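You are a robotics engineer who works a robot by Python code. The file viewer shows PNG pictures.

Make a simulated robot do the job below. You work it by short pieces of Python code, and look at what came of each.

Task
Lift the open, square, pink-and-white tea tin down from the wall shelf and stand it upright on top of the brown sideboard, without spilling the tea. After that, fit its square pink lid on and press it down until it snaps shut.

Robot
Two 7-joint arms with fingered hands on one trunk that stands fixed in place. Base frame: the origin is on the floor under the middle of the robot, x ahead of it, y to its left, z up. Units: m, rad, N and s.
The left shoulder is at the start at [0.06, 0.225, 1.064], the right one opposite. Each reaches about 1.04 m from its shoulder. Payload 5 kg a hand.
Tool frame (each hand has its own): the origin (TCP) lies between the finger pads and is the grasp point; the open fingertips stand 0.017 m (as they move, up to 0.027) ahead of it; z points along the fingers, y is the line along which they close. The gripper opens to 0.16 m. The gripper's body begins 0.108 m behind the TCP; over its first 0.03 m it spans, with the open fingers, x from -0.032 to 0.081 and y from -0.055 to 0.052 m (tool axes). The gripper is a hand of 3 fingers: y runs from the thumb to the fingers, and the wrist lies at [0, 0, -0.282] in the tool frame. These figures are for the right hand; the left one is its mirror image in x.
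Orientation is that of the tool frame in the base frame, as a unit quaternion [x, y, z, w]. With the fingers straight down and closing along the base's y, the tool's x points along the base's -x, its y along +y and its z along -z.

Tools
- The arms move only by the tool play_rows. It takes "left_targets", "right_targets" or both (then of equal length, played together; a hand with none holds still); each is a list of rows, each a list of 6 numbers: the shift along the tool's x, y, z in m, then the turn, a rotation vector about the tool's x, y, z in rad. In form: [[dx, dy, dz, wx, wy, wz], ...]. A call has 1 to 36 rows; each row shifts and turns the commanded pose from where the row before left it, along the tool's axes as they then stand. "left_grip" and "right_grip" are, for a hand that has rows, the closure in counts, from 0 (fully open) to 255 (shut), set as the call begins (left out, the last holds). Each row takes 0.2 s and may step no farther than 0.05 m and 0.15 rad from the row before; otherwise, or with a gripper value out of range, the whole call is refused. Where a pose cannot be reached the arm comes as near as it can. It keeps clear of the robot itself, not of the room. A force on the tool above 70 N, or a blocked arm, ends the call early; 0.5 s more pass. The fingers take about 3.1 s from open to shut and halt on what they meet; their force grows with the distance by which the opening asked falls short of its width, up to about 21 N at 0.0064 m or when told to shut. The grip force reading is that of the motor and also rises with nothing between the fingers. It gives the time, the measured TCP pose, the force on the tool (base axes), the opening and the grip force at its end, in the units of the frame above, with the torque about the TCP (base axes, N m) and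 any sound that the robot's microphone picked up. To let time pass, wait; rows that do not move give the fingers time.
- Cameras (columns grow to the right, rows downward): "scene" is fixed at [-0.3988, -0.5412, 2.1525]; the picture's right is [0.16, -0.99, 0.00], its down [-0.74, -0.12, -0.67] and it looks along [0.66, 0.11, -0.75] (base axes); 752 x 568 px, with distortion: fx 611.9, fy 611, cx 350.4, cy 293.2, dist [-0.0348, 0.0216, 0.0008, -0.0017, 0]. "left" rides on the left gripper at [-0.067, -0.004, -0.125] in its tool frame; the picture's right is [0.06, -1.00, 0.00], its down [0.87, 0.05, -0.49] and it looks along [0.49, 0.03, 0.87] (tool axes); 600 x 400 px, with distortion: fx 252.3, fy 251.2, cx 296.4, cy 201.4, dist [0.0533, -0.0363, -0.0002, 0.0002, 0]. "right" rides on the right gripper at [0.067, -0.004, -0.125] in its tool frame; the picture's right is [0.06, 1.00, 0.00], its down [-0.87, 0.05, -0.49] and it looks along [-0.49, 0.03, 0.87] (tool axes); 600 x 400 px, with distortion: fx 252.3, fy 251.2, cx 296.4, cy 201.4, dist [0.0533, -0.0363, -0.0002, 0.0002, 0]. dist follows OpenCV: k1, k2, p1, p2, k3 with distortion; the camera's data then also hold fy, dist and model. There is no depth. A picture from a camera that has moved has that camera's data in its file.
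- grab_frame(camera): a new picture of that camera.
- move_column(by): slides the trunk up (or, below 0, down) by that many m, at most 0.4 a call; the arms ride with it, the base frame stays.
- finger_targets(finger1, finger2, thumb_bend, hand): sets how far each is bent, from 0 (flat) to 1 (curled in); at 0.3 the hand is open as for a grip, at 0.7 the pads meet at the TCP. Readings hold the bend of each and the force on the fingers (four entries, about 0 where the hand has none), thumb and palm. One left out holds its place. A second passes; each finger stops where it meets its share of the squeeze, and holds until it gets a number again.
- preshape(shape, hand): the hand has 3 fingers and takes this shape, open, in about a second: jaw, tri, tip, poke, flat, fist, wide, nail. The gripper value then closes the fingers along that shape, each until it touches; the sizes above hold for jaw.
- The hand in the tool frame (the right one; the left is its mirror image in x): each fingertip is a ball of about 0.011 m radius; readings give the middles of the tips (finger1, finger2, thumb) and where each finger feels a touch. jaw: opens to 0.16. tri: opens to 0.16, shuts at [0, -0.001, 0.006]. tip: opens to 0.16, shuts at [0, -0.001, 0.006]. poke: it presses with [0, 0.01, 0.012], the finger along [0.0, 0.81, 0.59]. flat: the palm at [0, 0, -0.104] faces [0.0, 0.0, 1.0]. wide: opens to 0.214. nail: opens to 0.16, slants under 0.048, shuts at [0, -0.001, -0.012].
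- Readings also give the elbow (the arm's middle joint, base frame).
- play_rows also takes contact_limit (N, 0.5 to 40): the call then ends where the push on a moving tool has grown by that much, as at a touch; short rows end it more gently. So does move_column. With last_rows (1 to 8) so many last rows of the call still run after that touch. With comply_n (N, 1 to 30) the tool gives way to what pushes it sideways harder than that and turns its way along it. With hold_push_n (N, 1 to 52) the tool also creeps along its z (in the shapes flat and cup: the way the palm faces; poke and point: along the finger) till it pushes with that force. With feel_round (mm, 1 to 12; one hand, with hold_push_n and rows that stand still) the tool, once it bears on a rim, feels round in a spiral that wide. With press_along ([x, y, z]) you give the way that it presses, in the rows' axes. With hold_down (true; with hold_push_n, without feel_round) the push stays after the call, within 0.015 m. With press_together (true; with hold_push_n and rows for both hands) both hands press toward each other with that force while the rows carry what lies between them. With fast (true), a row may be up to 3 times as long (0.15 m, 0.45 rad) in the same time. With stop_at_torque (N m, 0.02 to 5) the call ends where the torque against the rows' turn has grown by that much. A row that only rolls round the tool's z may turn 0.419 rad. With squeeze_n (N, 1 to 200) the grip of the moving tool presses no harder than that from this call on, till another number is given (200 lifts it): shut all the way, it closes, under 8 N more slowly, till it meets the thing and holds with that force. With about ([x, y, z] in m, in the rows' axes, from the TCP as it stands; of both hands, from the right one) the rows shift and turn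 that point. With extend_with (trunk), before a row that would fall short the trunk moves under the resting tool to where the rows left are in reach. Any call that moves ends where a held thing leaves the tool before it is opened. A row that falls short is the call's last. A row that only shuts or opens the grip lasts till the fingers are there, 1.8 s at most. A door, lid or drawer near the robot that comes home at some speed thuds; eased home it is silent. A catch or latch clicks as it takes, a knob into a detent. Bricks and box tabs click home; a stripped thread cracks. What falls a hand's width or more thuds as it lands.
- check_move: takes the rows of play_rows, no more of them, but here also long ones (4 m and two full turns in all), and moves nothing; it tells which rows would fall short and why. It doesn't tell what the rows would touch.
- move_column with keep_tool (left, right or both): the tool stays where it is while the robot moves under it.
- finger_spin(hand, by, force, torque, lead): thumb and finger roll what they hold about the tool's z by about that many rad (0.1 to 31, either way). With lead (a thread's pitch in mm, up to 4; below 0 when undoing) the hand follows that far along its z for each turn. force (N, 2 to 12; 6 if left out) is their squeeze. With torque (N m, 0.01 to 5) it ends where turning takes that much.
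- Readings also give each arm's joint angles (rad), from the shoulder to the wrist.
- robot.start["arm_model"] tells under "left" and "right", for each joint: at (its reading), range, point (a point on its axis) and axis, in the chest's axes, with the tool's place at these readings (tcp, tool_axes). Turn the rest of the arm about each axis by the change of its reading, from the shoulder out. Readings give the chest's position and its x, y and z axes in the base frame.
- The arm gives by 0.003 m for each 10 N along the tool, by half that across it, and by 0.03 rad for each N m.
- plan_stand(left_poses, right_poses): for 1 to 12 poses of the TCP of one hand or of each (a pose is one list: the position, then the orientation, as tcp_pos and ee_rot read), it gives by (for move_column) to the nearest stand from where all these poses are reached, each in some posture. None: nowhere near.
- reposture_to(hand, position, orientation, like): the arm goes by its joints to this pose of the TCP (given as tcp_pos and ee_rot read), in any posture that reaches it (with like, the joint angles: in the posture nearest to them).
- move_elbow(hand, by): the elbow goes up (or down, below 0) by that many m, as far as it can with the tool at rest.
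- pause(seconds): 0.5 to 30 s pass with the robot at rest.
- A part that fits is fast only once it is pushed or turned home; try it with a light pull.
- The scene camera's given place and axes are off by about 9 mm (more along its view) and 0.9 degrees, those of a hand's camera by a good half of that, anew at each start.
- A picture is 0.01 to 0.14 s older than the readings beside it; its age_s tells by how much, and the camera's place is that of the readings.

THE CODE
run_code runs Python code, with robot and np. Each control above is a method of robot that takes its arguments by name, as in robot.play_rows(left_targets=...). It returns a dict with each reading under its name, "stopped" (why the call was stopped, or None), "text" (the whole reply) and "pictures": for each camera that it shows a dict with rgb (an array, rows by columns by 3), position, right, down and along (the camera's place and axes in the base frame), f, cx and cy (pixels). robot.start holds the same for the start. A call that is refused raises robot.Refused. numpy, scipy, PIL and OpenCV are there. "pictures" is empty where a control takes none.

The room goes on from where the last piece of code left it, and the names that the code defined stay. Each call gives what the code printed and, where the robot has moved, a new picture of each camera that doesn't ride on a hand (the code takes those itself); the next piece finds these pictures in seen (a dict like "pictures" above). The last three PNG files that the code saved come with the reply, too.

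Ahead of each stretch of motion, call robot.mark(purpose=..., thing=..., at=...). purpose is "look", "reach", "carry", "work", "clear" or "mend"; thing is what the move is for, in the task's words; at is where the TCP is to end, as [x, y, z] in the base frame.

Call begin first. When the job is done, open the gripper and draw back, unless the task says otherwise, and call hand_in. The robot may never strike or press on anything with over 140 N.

Request:
begin()

```text
The code runs in /workdir/runs/start0.
t: 0.0
left_tcp_pos: [0.4892, 0.2246, 1.3488]
left_ee_rot: [-0.001, 1.0, 0.0, 0.0]
left_wrist_force: [0.4, -0.5, -0.3]
left_moment: [0.0, 0.02, 0.03]
left_gripper_width: 0.16
left_grip_force: 0.1
left_shape: jaw
left_bend: [0.3, 0.3, 0.3]
left_finger forces: [0.0, 0.0, 0.0, 0.0, 0.1, 0.0]
left_fingertips: [[-0.015, 0.0908, 0.0059], [0.0145, 0.091, 0.006], [0.0, -0.0918, 0.0049]]
left_joint angles: [-0.728, 0.318, -0.494, 0.922, -1.374, 2.716, 0.574]
left_elbow: [0.1914, 0.2671, 1.4465]
right_tcp_pos: [0.4902, -0.2246, 1.3015]
right_ee_rot: [0.0, 1.0, 0.001, 0.001]
right_wrist_force: [-0.7, -0.1, 0.1]
right_moment: [-0.01, 0.01, -0.02]
right_gripper_width: 0.1602
right_grip_force: 0.0
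right_shape: jaw
right_bend: [0.3, 0.3, 0.3]
right_finger forces: [0.0, 0.1, 0.1, 0.0, 0.0, 0.1]
right_fingertips: [[0.0151, 0.0899, 0.0073], [-0.0156, 0.0894, 0.0067], [0.0004, -0.0922, 0.0046]]
right_joint angles: [-0.515, 0.222, -0.162, 1.157, -1.211, 2.395, -2.197]
right_elbow: [0.1711, -0.3034, 1.4416]
trunk travel left (down, up): [-0.452, 0.138]
chest position: [-0.0005, -0.0006, 1.0644]
chest axes: [[1.0, 0.0, -0.0001], [0.0, 1.0, 0.0], [0.0001, 0.0, 1.0]]
at 0 s; pictures: scene
```

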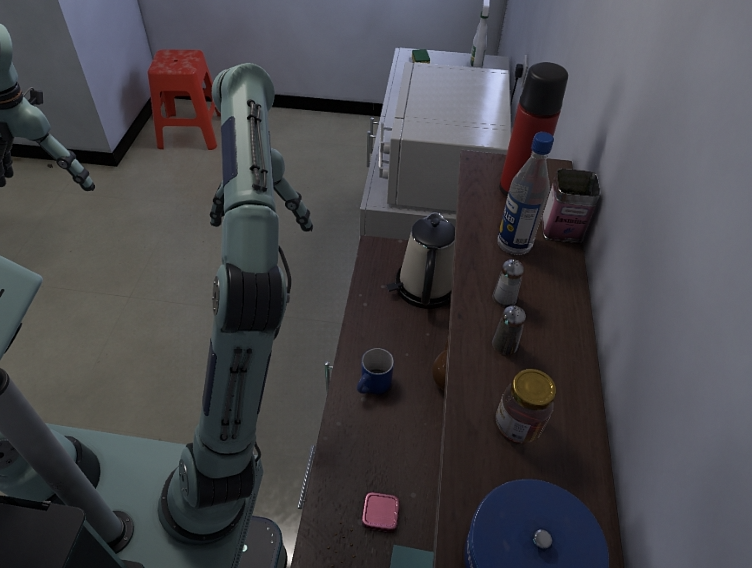

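```python
from PIL import Image
import json
print(robot.start.keys())
print(robot.start['arm_model'])
P={}
for c in ['scene','left','right']:
    r=robot.grab_frame(camera=c)
    p=r['pictures'][c]
    P[c]=p
    print(c,{k:v for k,v in p.items() if k!='rgb'})
    im=Image.fromarray(p['rgb'])
    im.save(f'{c}0_raw.png')
im=Image.fromarray(P['scene']['rgb']).crop((430,40,670,340)).resize((960,1200),Image.LANCZOS).save('s_crop.png')
Image.fromarray(P['left']['rgb']).resize((1200,800),Image.LANCZOS).save('l0.png')
Image.fromarray(P['right']['rgb']).resize((1200,800),Image.LANCZOS).save('r0.png')
```

```text
dict_keys(['stopped', 'text', 't', 'left_tcp_pos', 'left_ee_rot', 'left_wrist_force', 'left_moment', 'left_gripper_width', 'left_grip_force', 'left_shape', 'left_bend', 'left_finger forces', 'left_fingertips', 'left_joint angles', 'left_elbow', 'right_tcp_pos', 'right_ee_rot', 'right_wrist_force', 'right_moment', 'right_gripper_width', 'right_grip_force', 'right_shape', 'right_bend', 'right_finger forces', 'right_fingertips', 'right_joint angles', 'right_elbow', 'trunk travel left (down, up)', 'chest position', 'chest axes', 'pictures', 'arm_model'])
{'left': {'at': [-0.72763, 0.31748, -0.4934, 0.92084, -1.3734, 2.71486, 0.57352], 'range': [[-2.25147, 2.25147], [-1.46608, 2.05949], [-2.56563, 2.56563], [0.03491, 2.56563], [-2.86234, 2.86234], [-2.86234, 2.86234], [-3.00197, 3.00197]], 'point': [[0.0599, 0.1663, -0.1603], [0.0599, 0.2248, 0.0001], [0.088, 0.2406, 0.1162], [0.1901, 0.2663, 0.3798], [0.2758, 0.2603, 0.463], [0.4894, 0.2248, 0.5671], [0.4895, 0.2248, 0.4971]], 'axis': [[-0.0001, 0.3429, 0.9394], [0.6651, 0.7015, -0.256], [-0.2331, -0.1307, -0.9636], [0.2498, 0.9496, -0.1892], [-0.8893, 0.1476, -0.4329], [-0.7278, 0.4697, 0.4997], [-0.0005, 0.0001, 1.0]], 'slides':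 [False, False, False, False, False, False, False], 'tcp': [0.4896, 0.2248, 0.2853], 'tool_axes': [[-1.0, -0.0002, -0.0005], [-0.0002, 1.0, -0.0001], [0.0005, -0.0001, -1.0]]}, 'right': {'at': [-0.51505, 0.22253, -0.16162, 1.15733, -1.21178, 2.39442, -2.19754], 'range': [[-2.25147, 2.25147], [-1.46608, 2.05949], [-2.56563, 2.56563], [0.03491, 2.56563], [-2.86234, 2.86234], [-2.86234, 2.86234], [-3.00197, 3.00197]], 'point': [[0.0599, -0.1663, -0.1603], [0.0599, -0.2248, 0.0001], [0.0831, -0.2528, 0.115], [0.1727, -0.303, 0.3796], [0.2689, -0.2877, 0.449], [0.4892, -0.2247, 0.5212], [0.4892, -0.2246, 0.4512]], 'axis': [[0.0001, 0.3429, -0.9394], [-0.4925, 0.8175, 0.2984], [0.192, -0.2324, 0.9535], [-0.3496, 0.8916, 0.2877], [0.9169, 0.2624, 0.3008], [0.5085, 0.7016, -0.4992], [0.0006, 0.0009, -1.0]], 'slides': [False, False, False, False, False, False, False], 'tcp': [0.4894, -0.2244, 0.2395], 'tool_axes': [[-1.0, 0.0003, -0.0006], [0.0004, 1.0, 0.0009], [0.0006, 0.0009, -1.0]]}}
scene {'position': array([-0.3988, -0.5412,  2.1525]), 'right': array([ 0.158 , -0.9874,  0.    ]), 'down': array([-0.7371, -0.1179, -0.6654]), 'along': array([ 0.657 ,  0.1051, -0.7465]), 'f': 611.9, 'cx': 350.4, 'cy': 293.2, 'fy': 611.0, 'dist': array([-0.0348,  0.0216,  0.0008, -0.0017,  0.    ]), 'model': 'radial', 'age_s': 0.063}
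left {'position': array([0.5566, 0.2202, 1.4741]), 'right': array([-0.0619, -0.9981,  0.001 ]), 'down': array([-0.8695,  0.0544,  0.4908]), 'along': array([-0.4899,  0.0295, -0.8712]), 'f': 252.3, 'cx': 296.4, 'cy': 201.4, 'fy': 251.2, 'dist': array([ 0.0533, -0.0363, -0.0002,  0.0002,  0.    ]), 'model': 'radial', 'age_s': 0.071}
right {'position': array([ 0.423 , -0.2291,  1.4262]), 'right': array([-0.0611,  0.9981,  0.0021]), 'down': array([0.8687, 0.0522, 0.4926]), 'along': array([ 0.4916,  0.0319, -0.8703]), 'f': 252.3, 'cx': 296.4, 'cy': 201.4, 'fy': 251.2, 'dist': array([ 0.0533, -0.0363, -0.0002,  0.0002,  0.    ]), 'model': 'radial', 'age_s': 0.087}
at 0 s; pictures: s_crop.png, l0.png, r0.png
```

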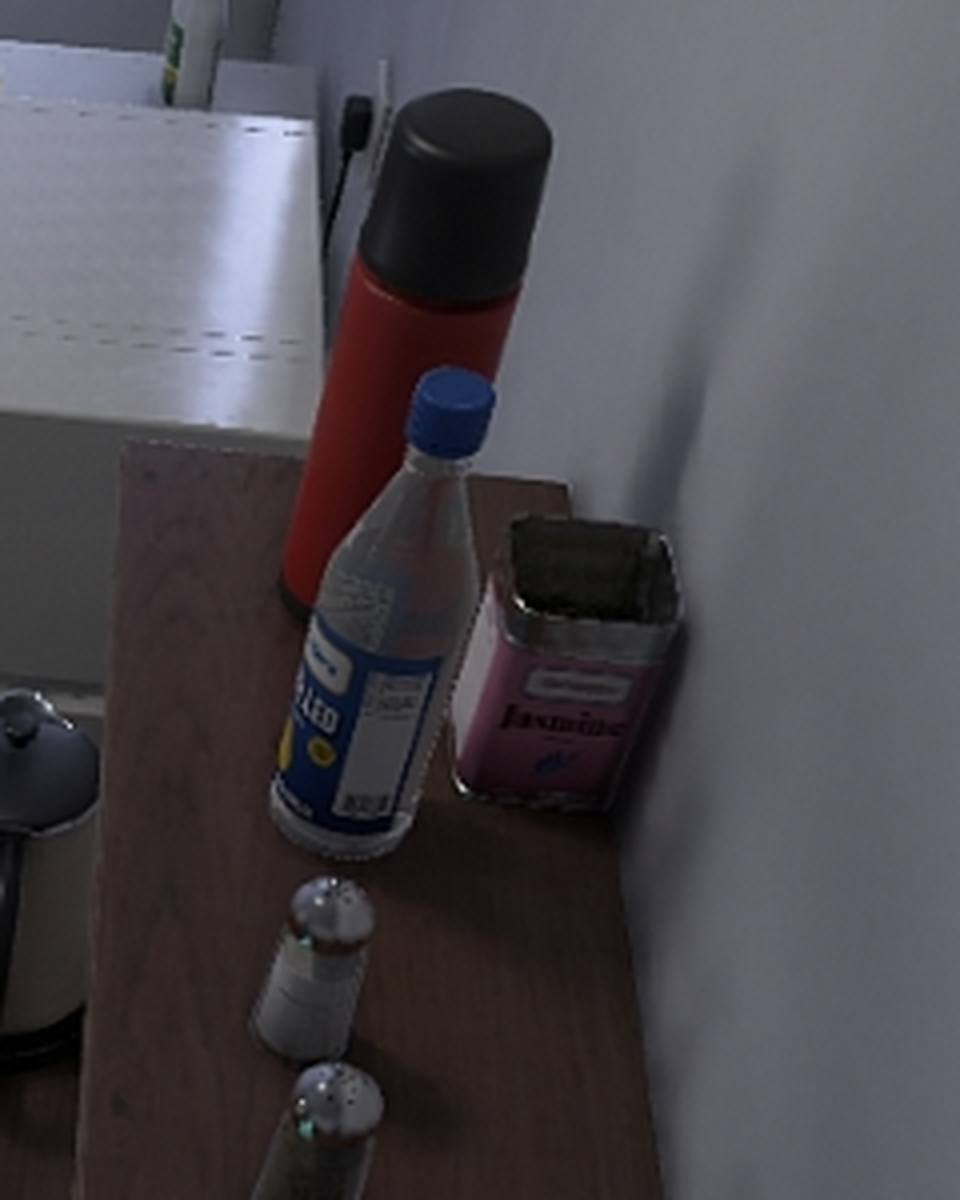

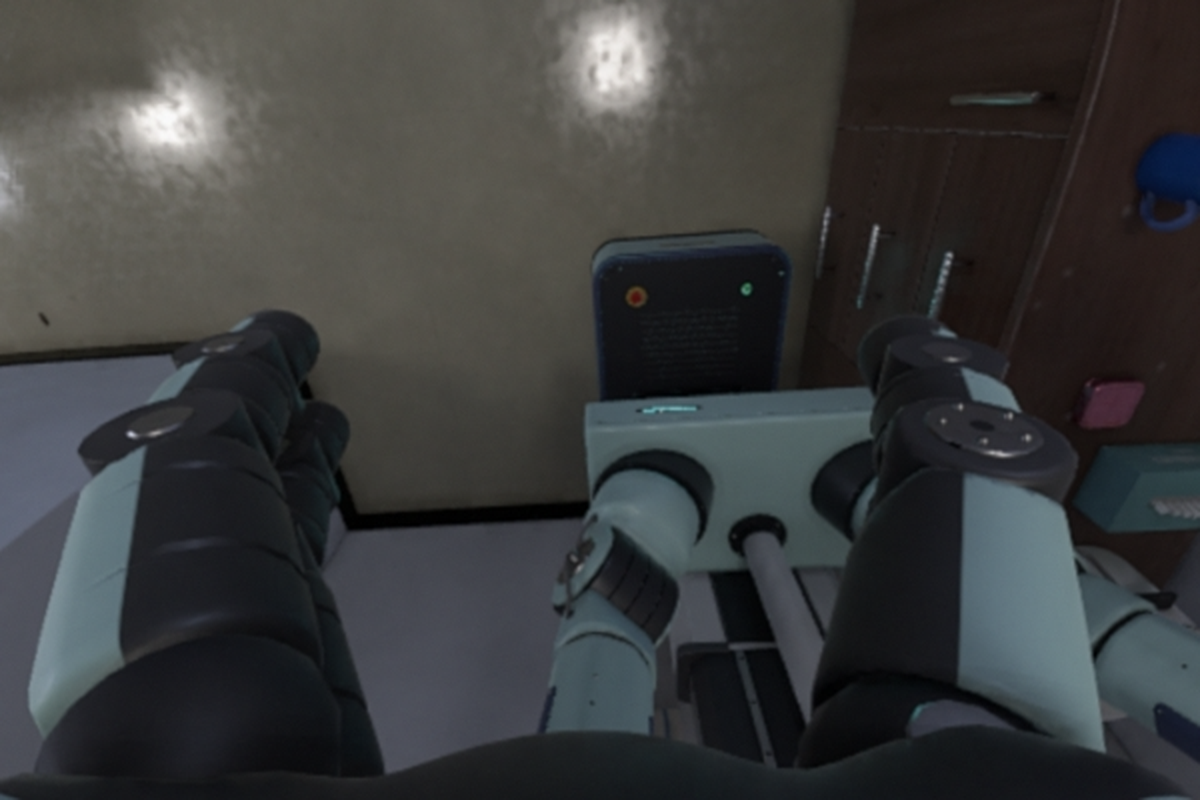

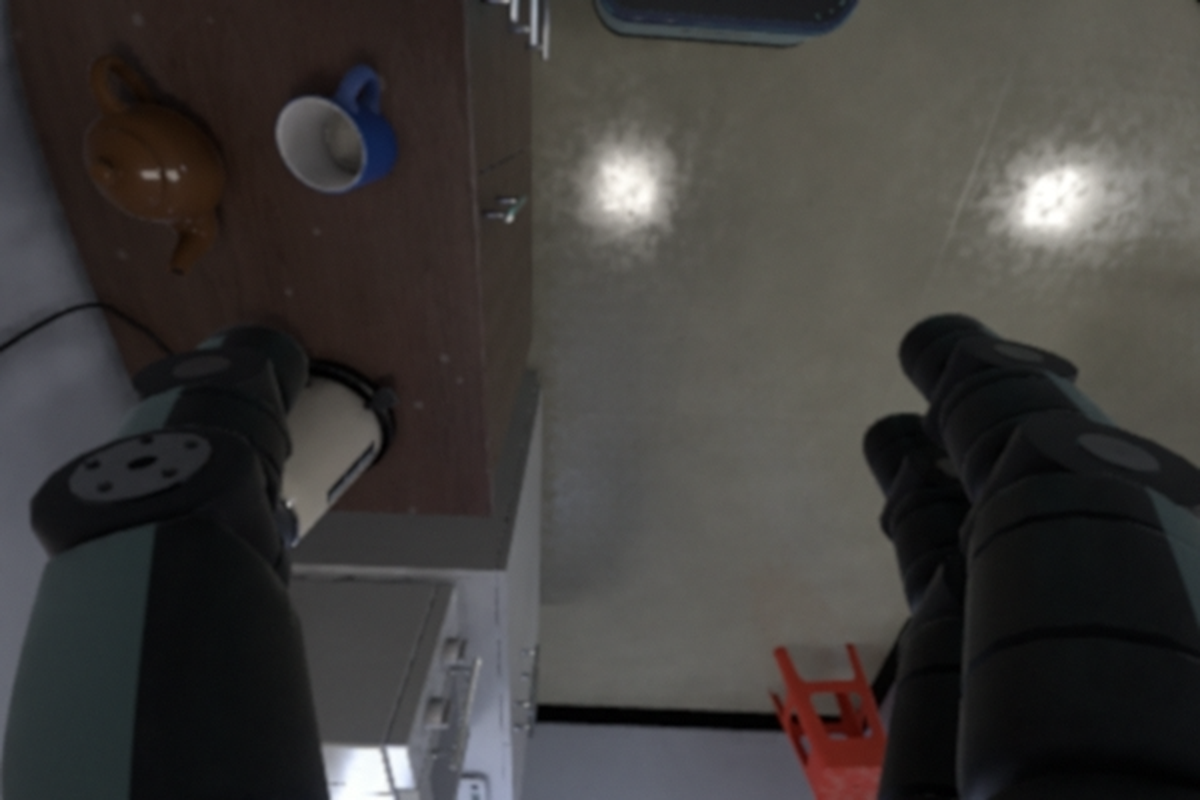

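```python
import cv2
from scipy.spatial.transform import Rotation as Rot
np.set_printoptions(precision=4,suppress=True)
def K(p): return np.array([[p['f'],0,p['cx']],[0,p['fy'],p['cy']],[0,0,1.]])
def Rm(p): return np.array([p['right'],p['down'],p['along']],float)
def ray(p,u,v):
    n=cv2.undistortPoints(np.array([[[u,v]]],float),K(p),np.array(p['dist'],float))[0,0]
    d=Rm(p).T@np.array([n[0],n[1],1]); return d/np.linalg.norm(d)
def proj(p,X):
    X=np.atleast_2d(np.array(X,float))
    Xc=(X-np.array(p['position']))@Rm(p).T
    uv,_=cv2.projectPoints(Xc,np.zeros(3),np.zeros(3),K(p),np.array(p['dist'],float))
    return uv[:,0,:]
def onplane(p,u,v,val,ax=2):
    d=ray(p,u,v); o=np.array(p['position']); return o+d*(val-o[ax])/d[ax]
def tri(obs):
    A=np.zeros((3,3));b=np.zeros(3)
    for p,u,v in obs:
        d=ray(p,u,v);M=np.eye(3)-np.outer(d,d);A+=M;b+=M@np.array(p['position'])
    X=np.linalg.solve(A,b)
    return X,[round(float(np.linalg.norm(np.cross(X-p['position'],ray(p,u,v)))),4) for p,u,v in obs]
from PIL import ImageDraw
def crop(p,box,s,name,grid=10,gain=1.0,pts=None,lines=None):
    a=p['rgb'].astype(float)
    if gain!=1: a=255*(a/255)**(1/gain)
    im=Image.fromarray(a.clip(0,255).astype(np.uint8)).crop(box)
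    im=im.resize((im.width*s,im.height*s),Image.BICUBIC)
    d=ImageDraw.Draw(im)
    T=lambda u,v:((u-box[0]+.5)*s,(v-box[1]+.5)*s)
    if grid:
        for u in range((box[0]//grid+1)*grid,box[2],grid):
            x=T(u,0)[0]; d.line([(x,0),(x,8)],fill=(255,255,0)); d.text((x+2,8),str(u),fill=(255,255,0))
        for v in range((box[1]//grid+1)*grid,box[3],grid):
            y=T(0,v)[1]; d.line([(0,y),(8,y)],fill=(255,255,0)); d.text((10,y-5),str(v),fill=(255,255,0))
    if pts is not None:
        for u,v in pts:
            x,y=T(u,v); d.ellipse([x-2,y-2,x+2,y+2],outline=(0,255,0))
    if lines is not None:
        for L in lines:
            d.line([T(u,v) for u,v in L],fill=(0,255,0))
    im.save(name)
S=P['scene'];L0=P['left'];R0=P['right']
print('lid',tri([(S,380.5,510.5),(L0,555.5,202.5)]))
print('mug rim',tri([(S,377.5,361),(R0,160.5,72)]))
print('corner',tri([(S,360,236),(R0,246.5,258)]))
crop(S,(340,470,460,568),9,'a.png',gain=1.4)
crop(S,(490,120,620,270),8,'b.png',gain=1.5)
crop(S,(280,130,752,568),2,'c.png',grid=20,gain=1.5)
```

```text
lid (array([ 0.1409, -0.5192,  0.8217]), [0.0046, 0.0046])
mug rim (array([ 0.4639, -0.4655,  0.9301]), [0.0056, 0.0056])
corner (array([ 0.9608, -0.3486,  0.8589]), [0.0127, 0.0127])
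at 0 s; pictures: a.png, b.png, c.png
```

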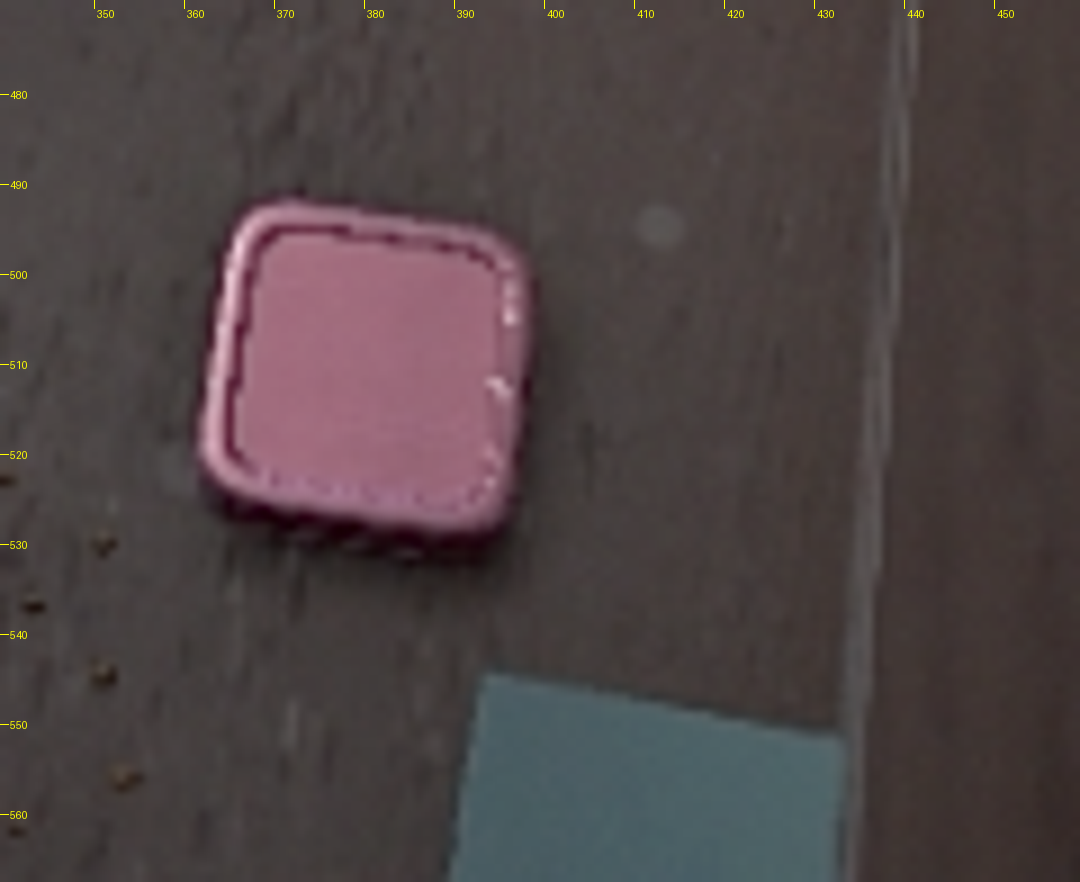

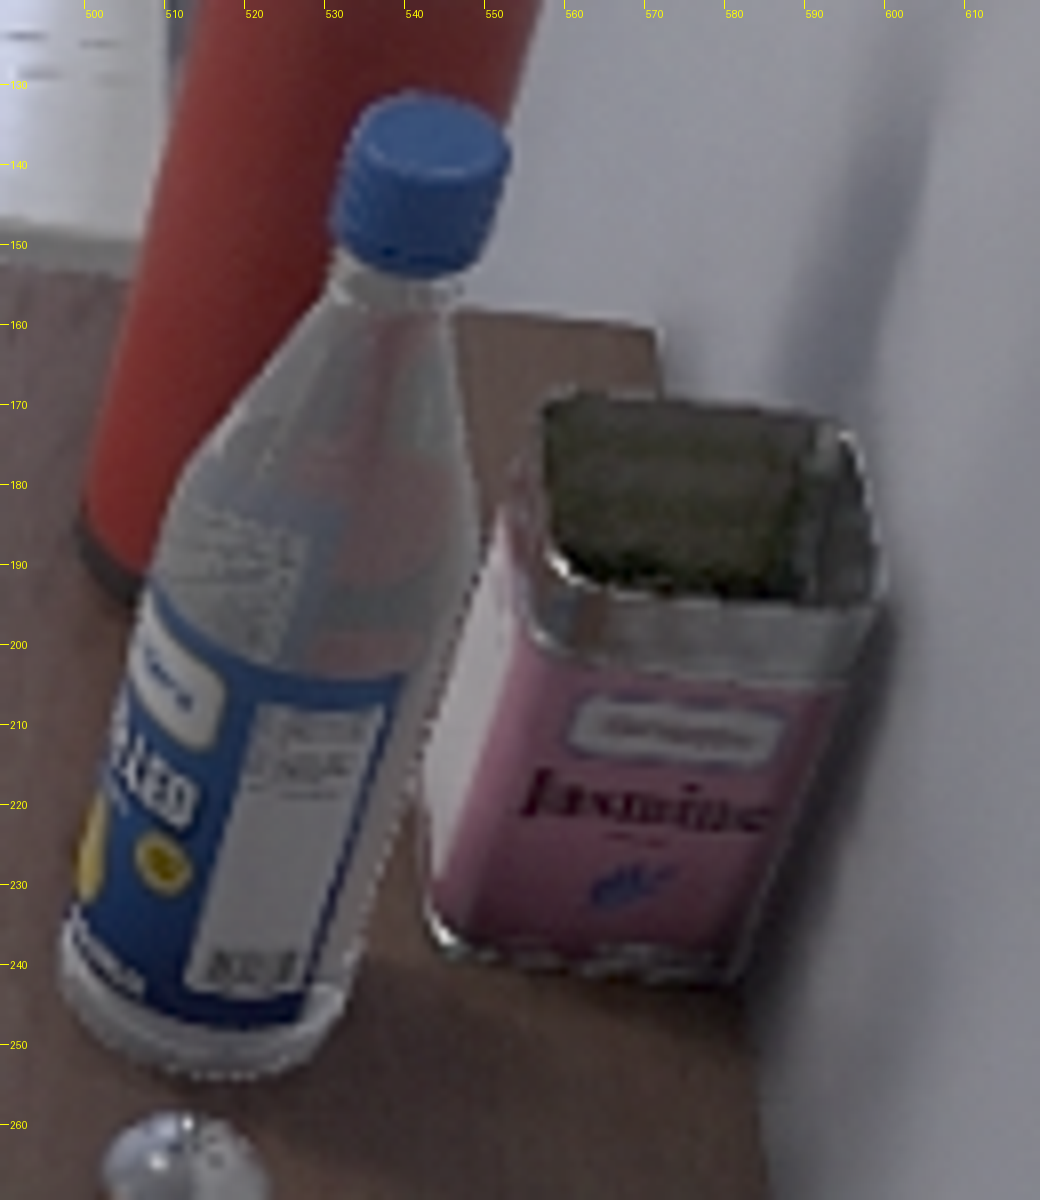

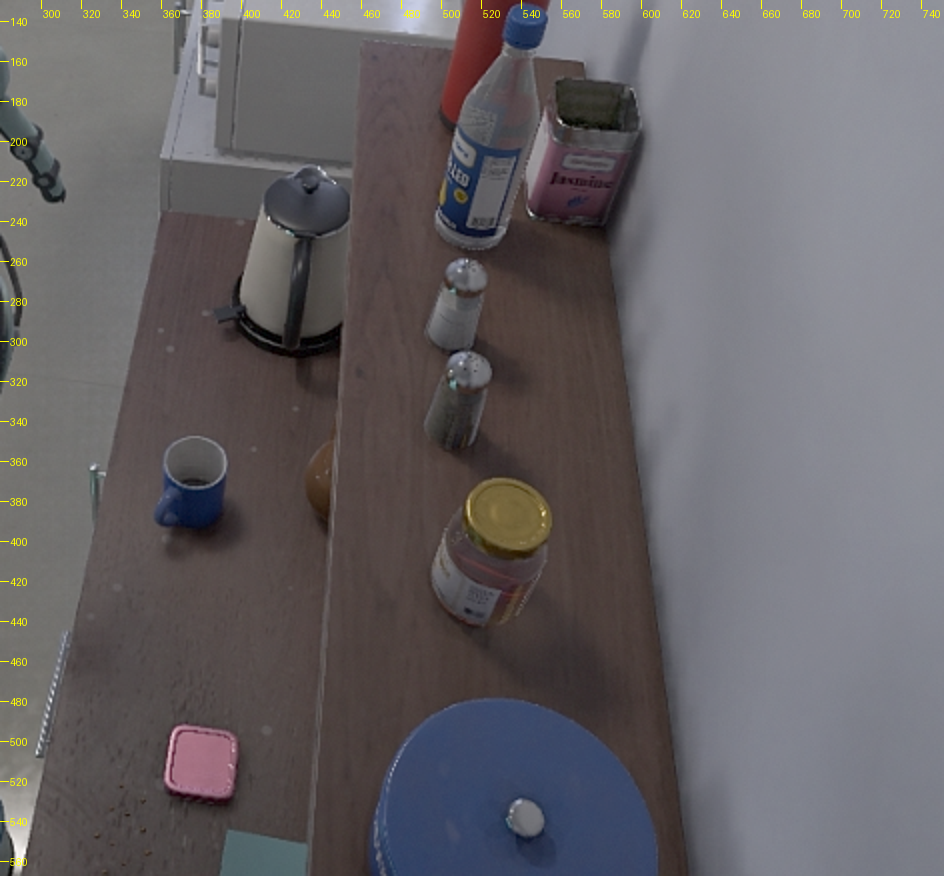

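```python
for z in [0.80,0.82,0.85]:
    print('z',z)
    print(' wall edge R',onplane(R0,8,30,z),onplane(R0,30,100,z),onplane(R0,65,188,z))
    print(' front edge R',onplane(R0,232,10,z),onplane(R0,245,250,z))
    print(' front edge S',onplane(S,360,237,z),onplane(S,325,410,z),onplane(S,293,565,z))
    print(' front edge L',onplane(L0,558,2,z),onplane(L0,503,175,z))
    print(' lid',onplane(S,364,492,z+.015),onplane(S,399,496,z+.015),onplane(S,396,529,z+.015),onplane(S,361,525,z+.015))
for z in [1.2,1.25,1.3,1.35,1.4]:
    print('z',z)
    print(' shelf back',onplane(S,571.5,160.5,z),onplane(S,586,262,z),onplane(S,623,565,z))
    print(' shelf front',onplane(S,460.5,151,z),onplane(S,435,565,z))
    print(' tin base',onplane(S,543,239,z),onplane(S,582,243,z))
crop(R0,(0,0,300,300),4,'a.png',grid=20,gain=1.6)
crop(L0,(400,0,600,300),4,'b.png',grid=20,gain=1.6)
```

```text
z 0.8
 wall edge R [ 0.3994 -0.8349  0.8   ] [ 0.545  -0.8341  0.8   ] [ 0.7726 -0.8354  0.8   ]
 front edge R [ 0.3511 -0.3591  0.8   ] [ 0.965  -0.3588  0.8   ]
 front edge S [ 1.0367 -0.343   0.8   ] [ 0.3897 -0.35    0.8   ] [ 0.0062 -0.3531  0.8   ]
 front edge L [ 0.6352 -0.3484  0.8   ] [ 0.2271 -0.3489  0.8   ]
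 lid [ 0.1842 -0.4795  0.815 ] [ 0.1872 -0.5592  0.815 ] [ 0.1115 -0.5609  0.815 ] [ 0.1083 -0.484   0.815 ]
z 0.82
 wall edge R [ 0.4002 -0.8156  0.82  ] [ 0.5411 -0.8148  0.82  ] [ 0.7614 -0.816   0.82  ]
 front edge R [ 0.3534 -0.3549  0.82  ] [ 0.9477 -0.3546  0.82  ]
 front edge S [ 1.0155 -0.3459  0.82  ] [ 0.3781 -0.3529  0.82  ] [ 0.0003 -0.3559  0.82  ]
 front edge L [ 0.6328 -0.3315  0.82  ] [ 0.2369 -0.332   0.82  ]
 lid [ 0.1755 -0.4804  0.835 ] [ 0.1785 -0.559   0.835 ] [ 0.1039 -0.5606  0.835 ] [ 0.1007 -0.4848  0.835 ]
z 0.85
 wall edge R [ 0.4013 -0.7866  0.85  ] [ 0.5353 -0.7858  0.85  ] [ 0.7447 -0.787   0.85  ]
 front edge R [ 0.3568 -0.3487  0.85  ] [ 0.9217 -0.3484  0.85  ]
 front edge S [ 0.9836 -0.3503  0.85  ] [ 0.3606 -0.3571  0.85  ] [-0.0087 -0.3601  0.85  ]
 front edge L [ 0.6293 -0.3062  0.85  ] [ 0.2516 -0.3067  0.85  ]
 lid [ 0.1625 -0.4818  0.865 ] [ 0.1653 -0.5586  0.865 ] [ 0.0924 -0.5601  0.865 ] [ 0.0893 -0.4861  0.865 ]
z 1.2
 shelf back [ 0.9897 -0.9038  1.2   ] [ 0.6125 -0.9045  1.2   ] [-0.0373 -0.8997  1.2   ]
 shelf front [ 0.9838 -0.6151  1.2   ] [-0.0803 -0.6191  1.2   ]
 tin base [ 0.6724 -0.814   1.2   ] [ 0.6733 -0.9014  1.2   ]
z 1.25
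 shelf back [ 0.9169 -0.8848  1.25  ] [ 0.5594 -0.8854  1.25  ] [-0.0563 -0.8809  1.25  ]
 shelf front [ 0.9112 -0.6112  1.25  ] [-0.097 -0.615  1.25 ]
 tin base [ 0.6162 -0.7997  1.25  ] [ 0.6171 -0.8825  1.25  ]
z 1.3
 shelf back [ 0.844  -0.8658  1.3   ] [ 0.5064 -0.8663  1.3   ] [-0.0752 -0.862   1.3   ]
 shelf front [ 0.8386 -0.6073  1.3   ] [-0.1137 -0.6109  1.3   ]
 tin base [ 0.5599 -0.7854  1.3   ] [ 0.5608 -0.8636  1.3   ]
z 1.35
 shelf back [ 0.7711 -0.8467  1.35  ] [ 0.4533 -0.8473  1.35  ] [-0.0942 -0.8432  1.35  ]
 shelf front [ 0.766  -0.6035  1.35  ] [-0.1305 -0.6068  1.35  ]
 tin base [ 0.5037 -0.7711  1.35  ] [ 0.5045 -0.8447  1.35  ]
z 1.4
 shelf back [ 0.6982 -0.8277  1.4   ] [ 0.4002 -0.8282  1.4   ] [-0.1132 -0.8244  1.4   ]
 shelf front [ 0.6935 -0.5996  1.4   ] [-0.1472 -0.6028  1.4   ]
 tin base [ 0.4475 -0.7568  1.4   ] [ 0.4482 -0.8258  1.4   ]
at 0 s; pictures: a.png, b.png
```

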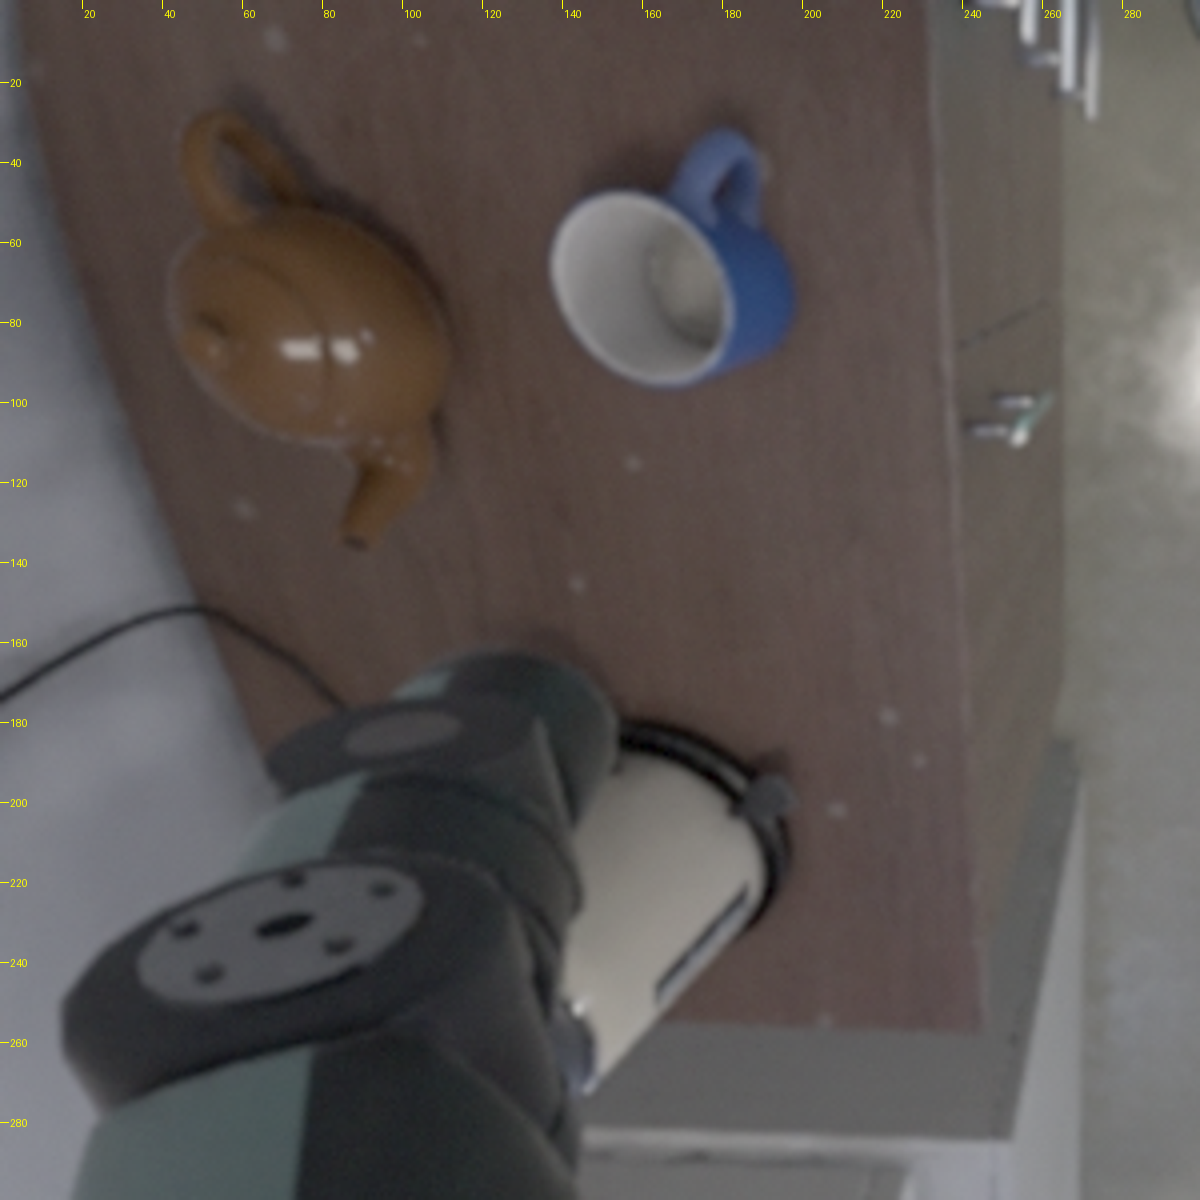

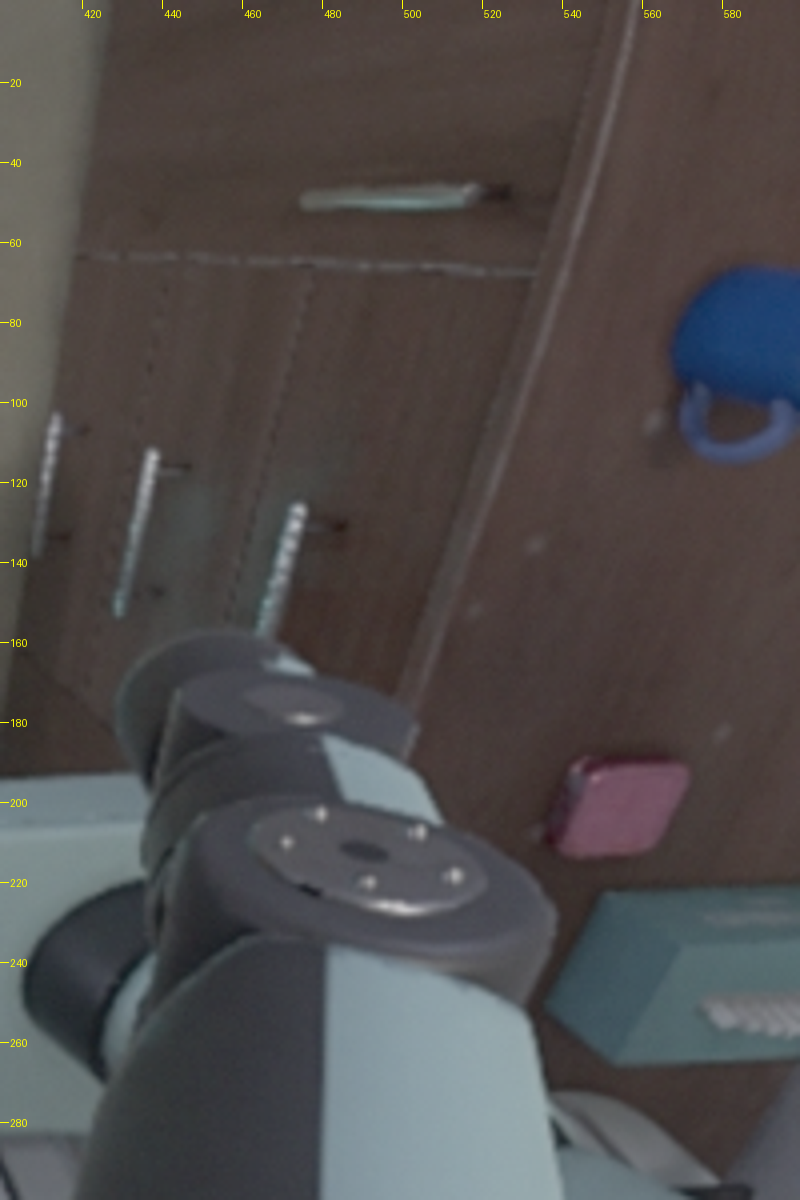

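```python
def rod(ax,a): return Rot.from_rotvec(np.array(ax)/np.linalg.norm(ax)*a).as_matrix()
def horiz(yaw_deg,pitch_deg=0):
    # tool z points along heading yaw (deg from +x), pitched down; tool x up
    y,p=np.radians(yaw_deg),np.radians(pitch_deg)
    z=np.array([np.cos(y)*np.cos(p),np.sin(y)*np.cos(p),-np.sin(p)])
    x=np.array([np.cos(y)*np.sin(p),np.sin(y)*np.sin(p),np.cos(p)])
    return np.column_stack([x,np.cross(z,x),z])
def quat(R): return Rot.from_matrix(R).as_quat()
def pose(p,R): return [float(v) for v in list(p)+list(quat(R))]
for z in [1.33,1.37]:
    print('z',z)
    for n,(u,v) in dict(bottle_near=(516,254),bottle_l=(497,240),bottle_r=(535,240),thermos_l=(499,186),salt=(505,296),pepper=(505,344),jar=(520,420),pot=(535,545)).items():
        print(' ',n,onplane(S,u,v,z))
    b=(onplane(S,497,238,z)+onplane(S,535,240,z))/2
    print('  bottle top',onplane(S,543.5,136,b[0],0), 'tin top',onplane(S,578,194,onplane(S,565,241,z)[0],0))
for pit in [0,15,30,45,60,90]:
    r=robot.plan_stand(right_poses=[pose([0.53,-0.80,1.42],horiz(-90,pit))])
    print(pit,r['text'])
```

```text
z 1.33
  bottle_near [ 0.4749 -0.7231  1.33  ]
  bottle_l [ 0.5086 -0.687   1.33  ]
  bottle_r [ 0.5207 -0.761   1.33  ]
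  thermos_l [ 0.6802 -0.6916  1.33  ]
  salt [ 0.3624 -0.7012  1.33  ]
  pepper [ 0.2531 -0.7003  1.33  ]
  jar [ 0.1099 -0.722   1.33  ]
  pot [-0.0779 -0.7379  1.33  ]
  bottle top [ 0.5176 -0.7231  1.5669] tin top [ 0.5274 -0.8131  1.4467]
z 1.37
  bottle_near [ 0.4324 -0.7143  1.37  ]
  bottle_l [ 0.4645 -0.6799  1.37  ]
  bottle_r [ 0.476  -0.7503  1.37  ]
  thermos_l [ 0.6277 -0.6843  1.37  ]
  salt [ 0.3254 -0.6934  1.37  ]
  pepper [ 0.2214 -0.6925  1.37  ]
  jar [ 0.0851 -0.7132  1.37  ]
  pot [-0.0935 -0.7283  1.37  ]
  bottle top [ 0.473  -0.7143  1.5954] tin top [ 0.4824 -0.7999  1.4811]
0 by: 0.1
15 by: 0.1
30 by: 0.1
45 by: None
60 by: None
90 by: None
at 0 s; pictures: scene
```

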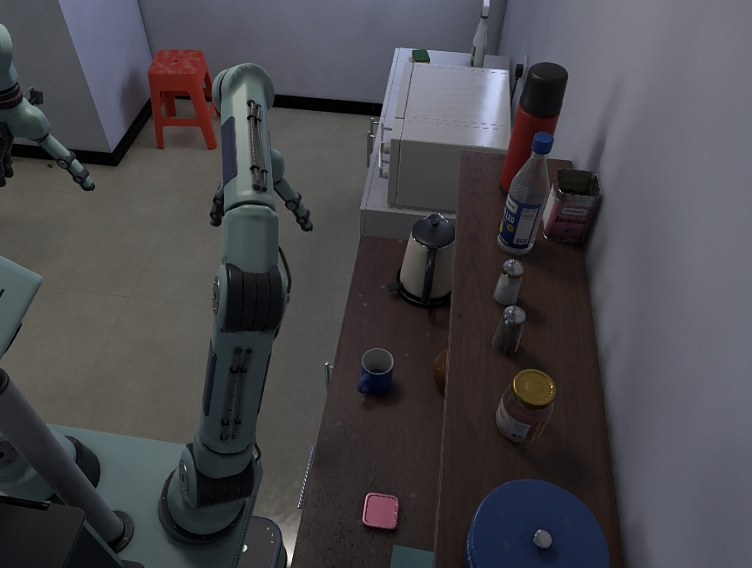

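```python
from scipy.spatial.transform import Slerp
from scipy.interpolate import CubicSpline, PchipInterpolator
ST={'r':robot.start}
def upd(r):
    if 'right_tcp_pos' in r: ST['r']=r
    return r
def cur():
    r=ST['r']; return np.array(r['right_tcp_pos'],float),Rot.from_quat(r['right_ee_rot']).as_matrix()
def show(r,extra=()):
    upd(r)
    for k in ['stopped','t','right_tcp_pos','right_ee_rot','right_wrist_force','right_moment','right_gripper_width','right_grip_force','right_finger forces','right_joint angles','right_elbow','chest position']+list(extra):
        print(k,r.get(k))
    known=set(robot.start.keys())
    for k in r:
        if k not in known: print('  +',k,r[k])
def torows(poses,start=None):
    p,R=start if start is not None else cur()
    rows=[]
    for q,Q in poses:
        rows.append([float(v) for v in list(R.T@(np.array(q)-p))+list(Rot.from_matrix(R.T@Q).as_rotvec())]); p,R=np.array(q),Q
    return rows
def path(wps,start=None,v=0.04,w=0.12,ease=True,n=None):
    """smooth path through waypoints [(p,R)], with eased ends"""
    p0,R0_=start if start is not None else cur()
    ps=np.array([p0]+[np.array(a,float) for a,_ in wps]); Rs=Rot.from_matrix(np.array([R0_]+[b for _,b in wps]))
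    seg=[max(np.linalg.norm(ps[i+1]-ps[i])/v,(Rs[i].inv()*Rs[i+1]).magnitude()/w,1e-3) for i in range(len(wps))]
    s=np.r_[0,np.cumsum(seg)]
    f=PchipInterpolator(s,ps); sl=Slerp(s,Rs)
    ss=np.linspace(0,s[-1],600); pp=f(ss); rr=sl(ss)
    c=np.r_[0,np.cumsum(np.maximum(np.linalg.norm(np.diff(pp,axis=0),axis=1)/v,(rr[:-1].inv()*rr[1:]).magnitude()/w)+1e-9)]
    T=c[-1]
    N=n or int(np.ceil(T+(2 if ease else 0)))
    N=max(N,1)
    sp=np.ones(N)
    if ease:
        for i in range(N): sp[i]=min(1,(i+1)/3,(N-i)/3)
    u=np.cumsum(sp)/sp.sum()*T
    si=np.clip(np.interp(u,c,ss),0,s[-1])
    return [(f(a),sl(a).as_matrix()) for a in si]
AM=robot.start['arm_model']['right']
def fk(q,chest=None):
    chest=np.array(ST['r']['chest position']) if chest is None else np.array(chest)
    Rr=np.eye(3);t=np.zeros(3);pts=[]
    for i in range(7):
        P_=np.array(AM['point'][i]);pts.append(Rr@P_+t+chest)
        Ri=rod(AM['axis'][i],q[i]-AM['at'][i]); t=Rr@(P_-Ri@P_)+t; Rr=Rr@Ri
    return Rr@np.array(AM['tcp'])+t+chest,Rr@np.array(AM['tool_axes']).T,np.array(pts)
Rh=horiz(-90,8)
ps=path([([0.49,-0.50,1.47],Rh)])
rows=torows(ps);print(len(rows))
print(robot.check_move(right_targets=rows)['text'])
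rows2=rows+torows([([0.49,-0.72,1.45],Rh),([0.53,-0.81,1.41],Rh)],start=ps[-1])
print(robot.check_move(right_targets=rows2)['text'])
```

```text
19
right hand would fall short: row 4, 5, 6, 7, 8, 9, 10, 11, 12, 13, 14, 15, 16, 17 (row 4: joint 6, 7 at its end (1 is at the shoulder); short by 0.018 m and 0.105 rad; another posture of the arm reaches the last pose; with extend_with the robot looks for a place from which the rows are in reach)
right fingertips at the last pose, as now bent (base frame): [[0.4, -0.508, 1.486], [0.399, -0.504, 1.457], [0.581, -0.504, 1.471]]
right hand would fall short: row 4, 5, 6, 7, 8, 9, 10, 11, 12, 13, 14, 15, 16, 17, 18, 19, 20, 21 (row 4: joint 6, 7 at its end (1 is at the shoulder); short by 0.018 m and 0.105 rad; another posture of the arm reaches the last pose; with extend_with the robot looks for a place from which the rows are in reach)
right fingertips at the last pose, as now bent (base frame): [[0.439, -0.819, 1.427], [0.439, -0.814, 1.397], [0.621, -0.814, 1.412]]
at 0 s; pictures: scene
```

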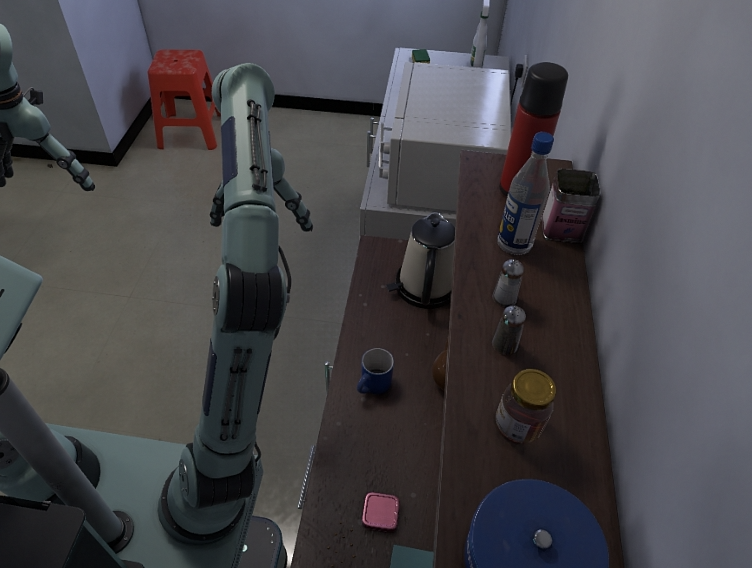

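```python
from scipy.optimize import least_squares
LO=np.array(AM['range'])[:,0];HI=np.array(AM['range'])[:,1]
def ik(p,R,q0,chest=None,wq=0.01,qref=None):
    qref=np.array(q0) if qref is None else np.array(qref)
    def f(q):
        t,Q,_=fk(q,chest)
        return np.r_[(t-p)*3,Rot.from_matrix(Q@R.T).as_rotvec(),wq*(q-qref)]
    s=least_squares(f,np.clip(q0,LO+1e-3,HI-1e-3),bounds=(LO,HI),max_nfev=60)
    e=f(s.x); return s.x,np.linalg.norm(e[:6])
def allik(p,R,chest=None,n=25):
    rng=np.random.default_rng(0);out=[]
    for i in range(n):
        q0=rng.uniform(LO,HI)*0.8
        q,e=ik(np.array(p),R,q0,chest,wq=0.002)
        if e<0.01: out.append(q)
    return out
import time;t0=time.time()
ch=[0,0,1.164]
for q in sorted(allik([0.51,-0.76,1.43],Rh,ch,40),key=lambda q:(np.sign(q[5]),q[0])):
    print(q.round(2),'elbow',fk(q,ch)[2][3].round(2))
print(time.time()-t0)
```

```text
[-1.94 -0.39 -1.9   1.52  1.66 -2.01  0.73] elbow [ 0.15 -0.48  1.46]
[-1.87 -0.62 -1.57  1.52  1.57 -2.31  0.75] elbow [ 0.17 -0.53  1.4 ]
[-0.68  0.59 -1.54  1.52  2.11 -0.87  0.42] elbow [ 0.26 -0.23  1.52]
[-0.33  1.34 -2.36  1.52 -1.98 -0.68 -1.18] elbow [ 0.43 -0.17  1.31]
[-0.32  1.35 -2.38  1.52 -1.93 -0.7  -1.19] elbow [ 0.43 -0.18  1.3 ]
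[-0.18  1.46 -2.56  1.52 -1.59 -0.92 -1.25] elbow [ 0.45 -0.21  1.25]
[-0.09  0.21 -0.47  1.52  1.81 -1.46  0.65] elbow [ 0.18 -0.36  1.52]
[ 0.15  0.19 -0.17  1.52  1.79 -1.53  0.67] elbow [ 0.17 -0.38  1.52]
[ 0.3   0.19  0.01  1.52  1.78 -1.57  0.67] elbow [ 0.17 -0.39  1.52]
[ 0.46  0.2   0.2   1.52  1.76 -1.62  0.68] elbow [ 0.17 -0.4   1.51]
[ 0.51  0.2   0.26  1.52  1.76 -1.63  0.68] elbow [ 0.17 -0.4   1.51]
[ 0.69  0.21  0.49  1.52  1.74 -1.69  0.69] elbow [ 0.16 -0.41  1.5 ]
[ 0.76  1.46  2.57  1.52  0.07 -2.28 -0.38] elbow [ 0.36 -0.49  1.15]
[ 0.91  0.25  0.77  1.52  1.72 -1.77  0.71] elbow [ 0.16 -0.43  1.5 ]
[ 0.93  0.25  0.8   1.52  1.72 -1.78  0.71] elbow [ 0.16 -0.44  1.49]
[ 0.93  1.32  2.34  1.52  0.57 -2.55  0.03] elbow [ 0.31 -0.54  1.18]
[ 0.94  0.26  0.82  1.52  1.72 -1.79  0.71] elbow [ 0.16 -0.44  1.49]
[ 1.    0.27  0.9   1.52  1.71 -1.82  0.71] elbow [ 0.16 -0.44  1.49]
[ 1.13  0.34  1.11  1.52  1.68 -1.92  0.72] elbow [ 0.15 -0.47  1.47]
[ 1.17  0.37  1.19  1.52  1.67 -1.97  0.73] elbow [ 0.15 -0.48  1.47]
[-0.66  0.79 -1.76  1.52 -1.09  0.64  3.  ] elbow [ 0.3  -0.19  1.48]
[-0.15  0.22 -0.55  1.52 -2.15  1.44  2.96] elbow [ 0.18 -0.36  1.53]
[ 0.41  0.19  0.14  1.52 -2.33  1.6   2.87] elbow [ 0.17 -0.4   1.51]
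[ 0.52  0.2   0.27  1.52 -2.36  1.63  2.85] elbow [ 0.17 -0.4   1.51]
[0.76 1.46 2.57 1.52 1.56 2.28 1.11] elbow [ 0.36 -0.49  1.15]
[0.76 1.46 2.57 1.52 1.56 2.28 1.11] elbow [ 0.36 -0.49  1.15]
[0.79 1.44 2.53 1.52 1.57 2.33 1.1 ] elbow [ 0.35 -0.5   1.15]
[0.84 1.41 2.46 1.52 1.6  2.41 1.11] elbow [ 0.34 -0.52  1.16]
[ 0.9   0.25  0.76  1.52 -2.52  1.77  2.75] elbow [ 0.16 -0.43  1.5 ]
7.4016618728637695
at 0 s; pictures: none, as the robot has not moved
```

```python
def hd(yaw,pitch): return horiz(yaw,pitch)@np.diag([-1,-1,1.])
Rg=hd(-90,22)
ps=path([([0.49,-0.52,1.49],Rg)])
rows=torows(ps)
print(robot.check_move(right_targets=rows+torows([([0.49,-0.72,1.45],Rg),([0.53,-0.81,1.42],Rg)],start=ps[-1]))['text'])
def sim(seq,q,n=6):
    for name,p,R,zc in seq:
        p0,R0_,_=fk(q,[0,0,sim.z]); sl=Slerp([0,1],Rot.from_matrix([R0_,R])); z0=sim.z;em=0
        for a in np.linspace(0,1,n+1)[1:]:
            sim.z=z0+a*(zc-z0)
            q,e=ik(p0+a*(np.array(p)-p0),sl(a).as_matrix(),q,[0,0,sim.z],wq=0.02);em=max(em,e)
        pts=fk(q,[0,0,sim.z])[2]
        print(name,q.round(2),'err',round(em,3),'elbow',pts[3].round(2),'wrist',pts[5].round(2))
    return q
sim.z=1.164
q=sim([('pre',[0.49,-0.52,1.49],Rg,1.164),('bottle',[0.49,-0.72,1.45],Rg,1.164),('out',[0.45,-0.63,1.47],Rg,1.164),('park',[0.30,-0.645,1.45],Rg,1.164),('back',[0.30,-0.55,1.47],Rg,1.164),
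 ('pretin',[0.53,-0.58,1.45],Rg,1.164),('tin',[0.53,-0.81,1.42],Rg,1.164),('out',[0.5,-0.5,1.45],Rg,1.164),('low',[0.33,-0.48,1.05],Rg,0.764),('set',[0.30,-0.48,0.87],Rg,0.764),('back',[0.3,-0.40,0.93],Rg,0.764),
 ('prelid',[0.15,-0.52,0.95],hd(-90,90),0.764),('lid',[0.15,-0.52,0.815],hd(-90,90),0.764),('on',[0.30,-0.48,0.92],hd(-90,90),0.764)],np.array(AM['at']))
```

```text
every row is in reach
right fingertips at the last pose, as now bent (base frame): [[0.619, -0.811, 1.406], [0.619, -0.822, 1.433], [0.437, -0.814, 1.42]]
pre [-0.51  0.14 -0.28  1.48 -2.3   2.25 -0.76] err 0.0 elbow [ 0.14 -0.33  1.55] wrist [ 0.49 -0.26  1.6 ]
bottle [-0.15  0.13 -0.4   1.41 -1.94  1.58 -0.52] err 0.0 elbow [ 0.15 -0.36  1.53] wrist [ 0.49 -0.46  1.56]
out [-0.31 -0.01 -0.29  1.59 -2.17  1.93 -0.61] err 0.0 elbow [ 0.1  -0.36  1.54] wrist [ 0.45 -0.37  1.58]
park [-0.27 -0.39 -0.21  1.96 -2.29  2.02 -0.66] err 0.0 elbow [-0.05 -0.39  1.51] wrist [ 0.3  -0.38  1.56]
back [-0.18 -0.35  0.1   1.98 -2.34  2.32 -0.79] err 0.0 elbow [-0.04 -0.37  1.53] wrist [ 0.3  -0.29  1.58]
pretin [-0.13  0.2  -0.04  1.44 -2.21  2.04 -0.61] err 0.0 elbow [ 0.18 -0.34  1.53] wrist [ 0.53 -0.32  1.56]
tin [ 0.31  0.3  -0.08  1.15 -1.87  1.41 -0.54] err 0.0 elbow [ 0.21 -0.4   1.5 ] wrist [ 0.53 -0.55  1.53]
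out [-0.25  0.16  0.02  1.57 -2.35  2.32 -0.68] err 0.0 elbow [ 0.16 -0.33  1.54] wrist [ 0.5  -0.24  1.56]
low [-0.26 -0.22  0.17  2.   -2.47  2.61 -0.83] err 0.0 elbow [ 0.01 -0.37  1.14] wrist [ 0.33 -0.22  1.16]
set [-0.5  -0.19 -0.16  2.49 -2.17  2.29 -0.07] err 0.0 elbow [ 0.03 -0.39  1.13] wrist [ 0.3  -0.22  0.98]
back [-0.48 -0.13  0.13  2.33 -2.31  2.73 -0.43] err 0.0 elbow [ 0.05 -0.36  1.14] wrist [ 0.3  -0.14  1.04]
prelid [-0.34 -0.66 -0.36  1.69 -1.77  2.69 -1.39] err 0.0 elbow [-0.14 -0.42  1.05] wrist [ 0.15 -0.52  1.23]
lid [-0.63 -0.93 -0.53  2.07 -1.8   2.5  -0.96] err 0.0 elbow [-0.17 -0.5   0.95] wrist [ 0.15 -0.52  1.1 ]
on [-0.96 -0.53 -0.68  1.69 -1.68  2.5  -0.85] err 0.0 elbow [-0.02 -0.5   1.05] wrist [ 0.3  -0.48  1.2 ]
at 0 s; pictures: scene
```

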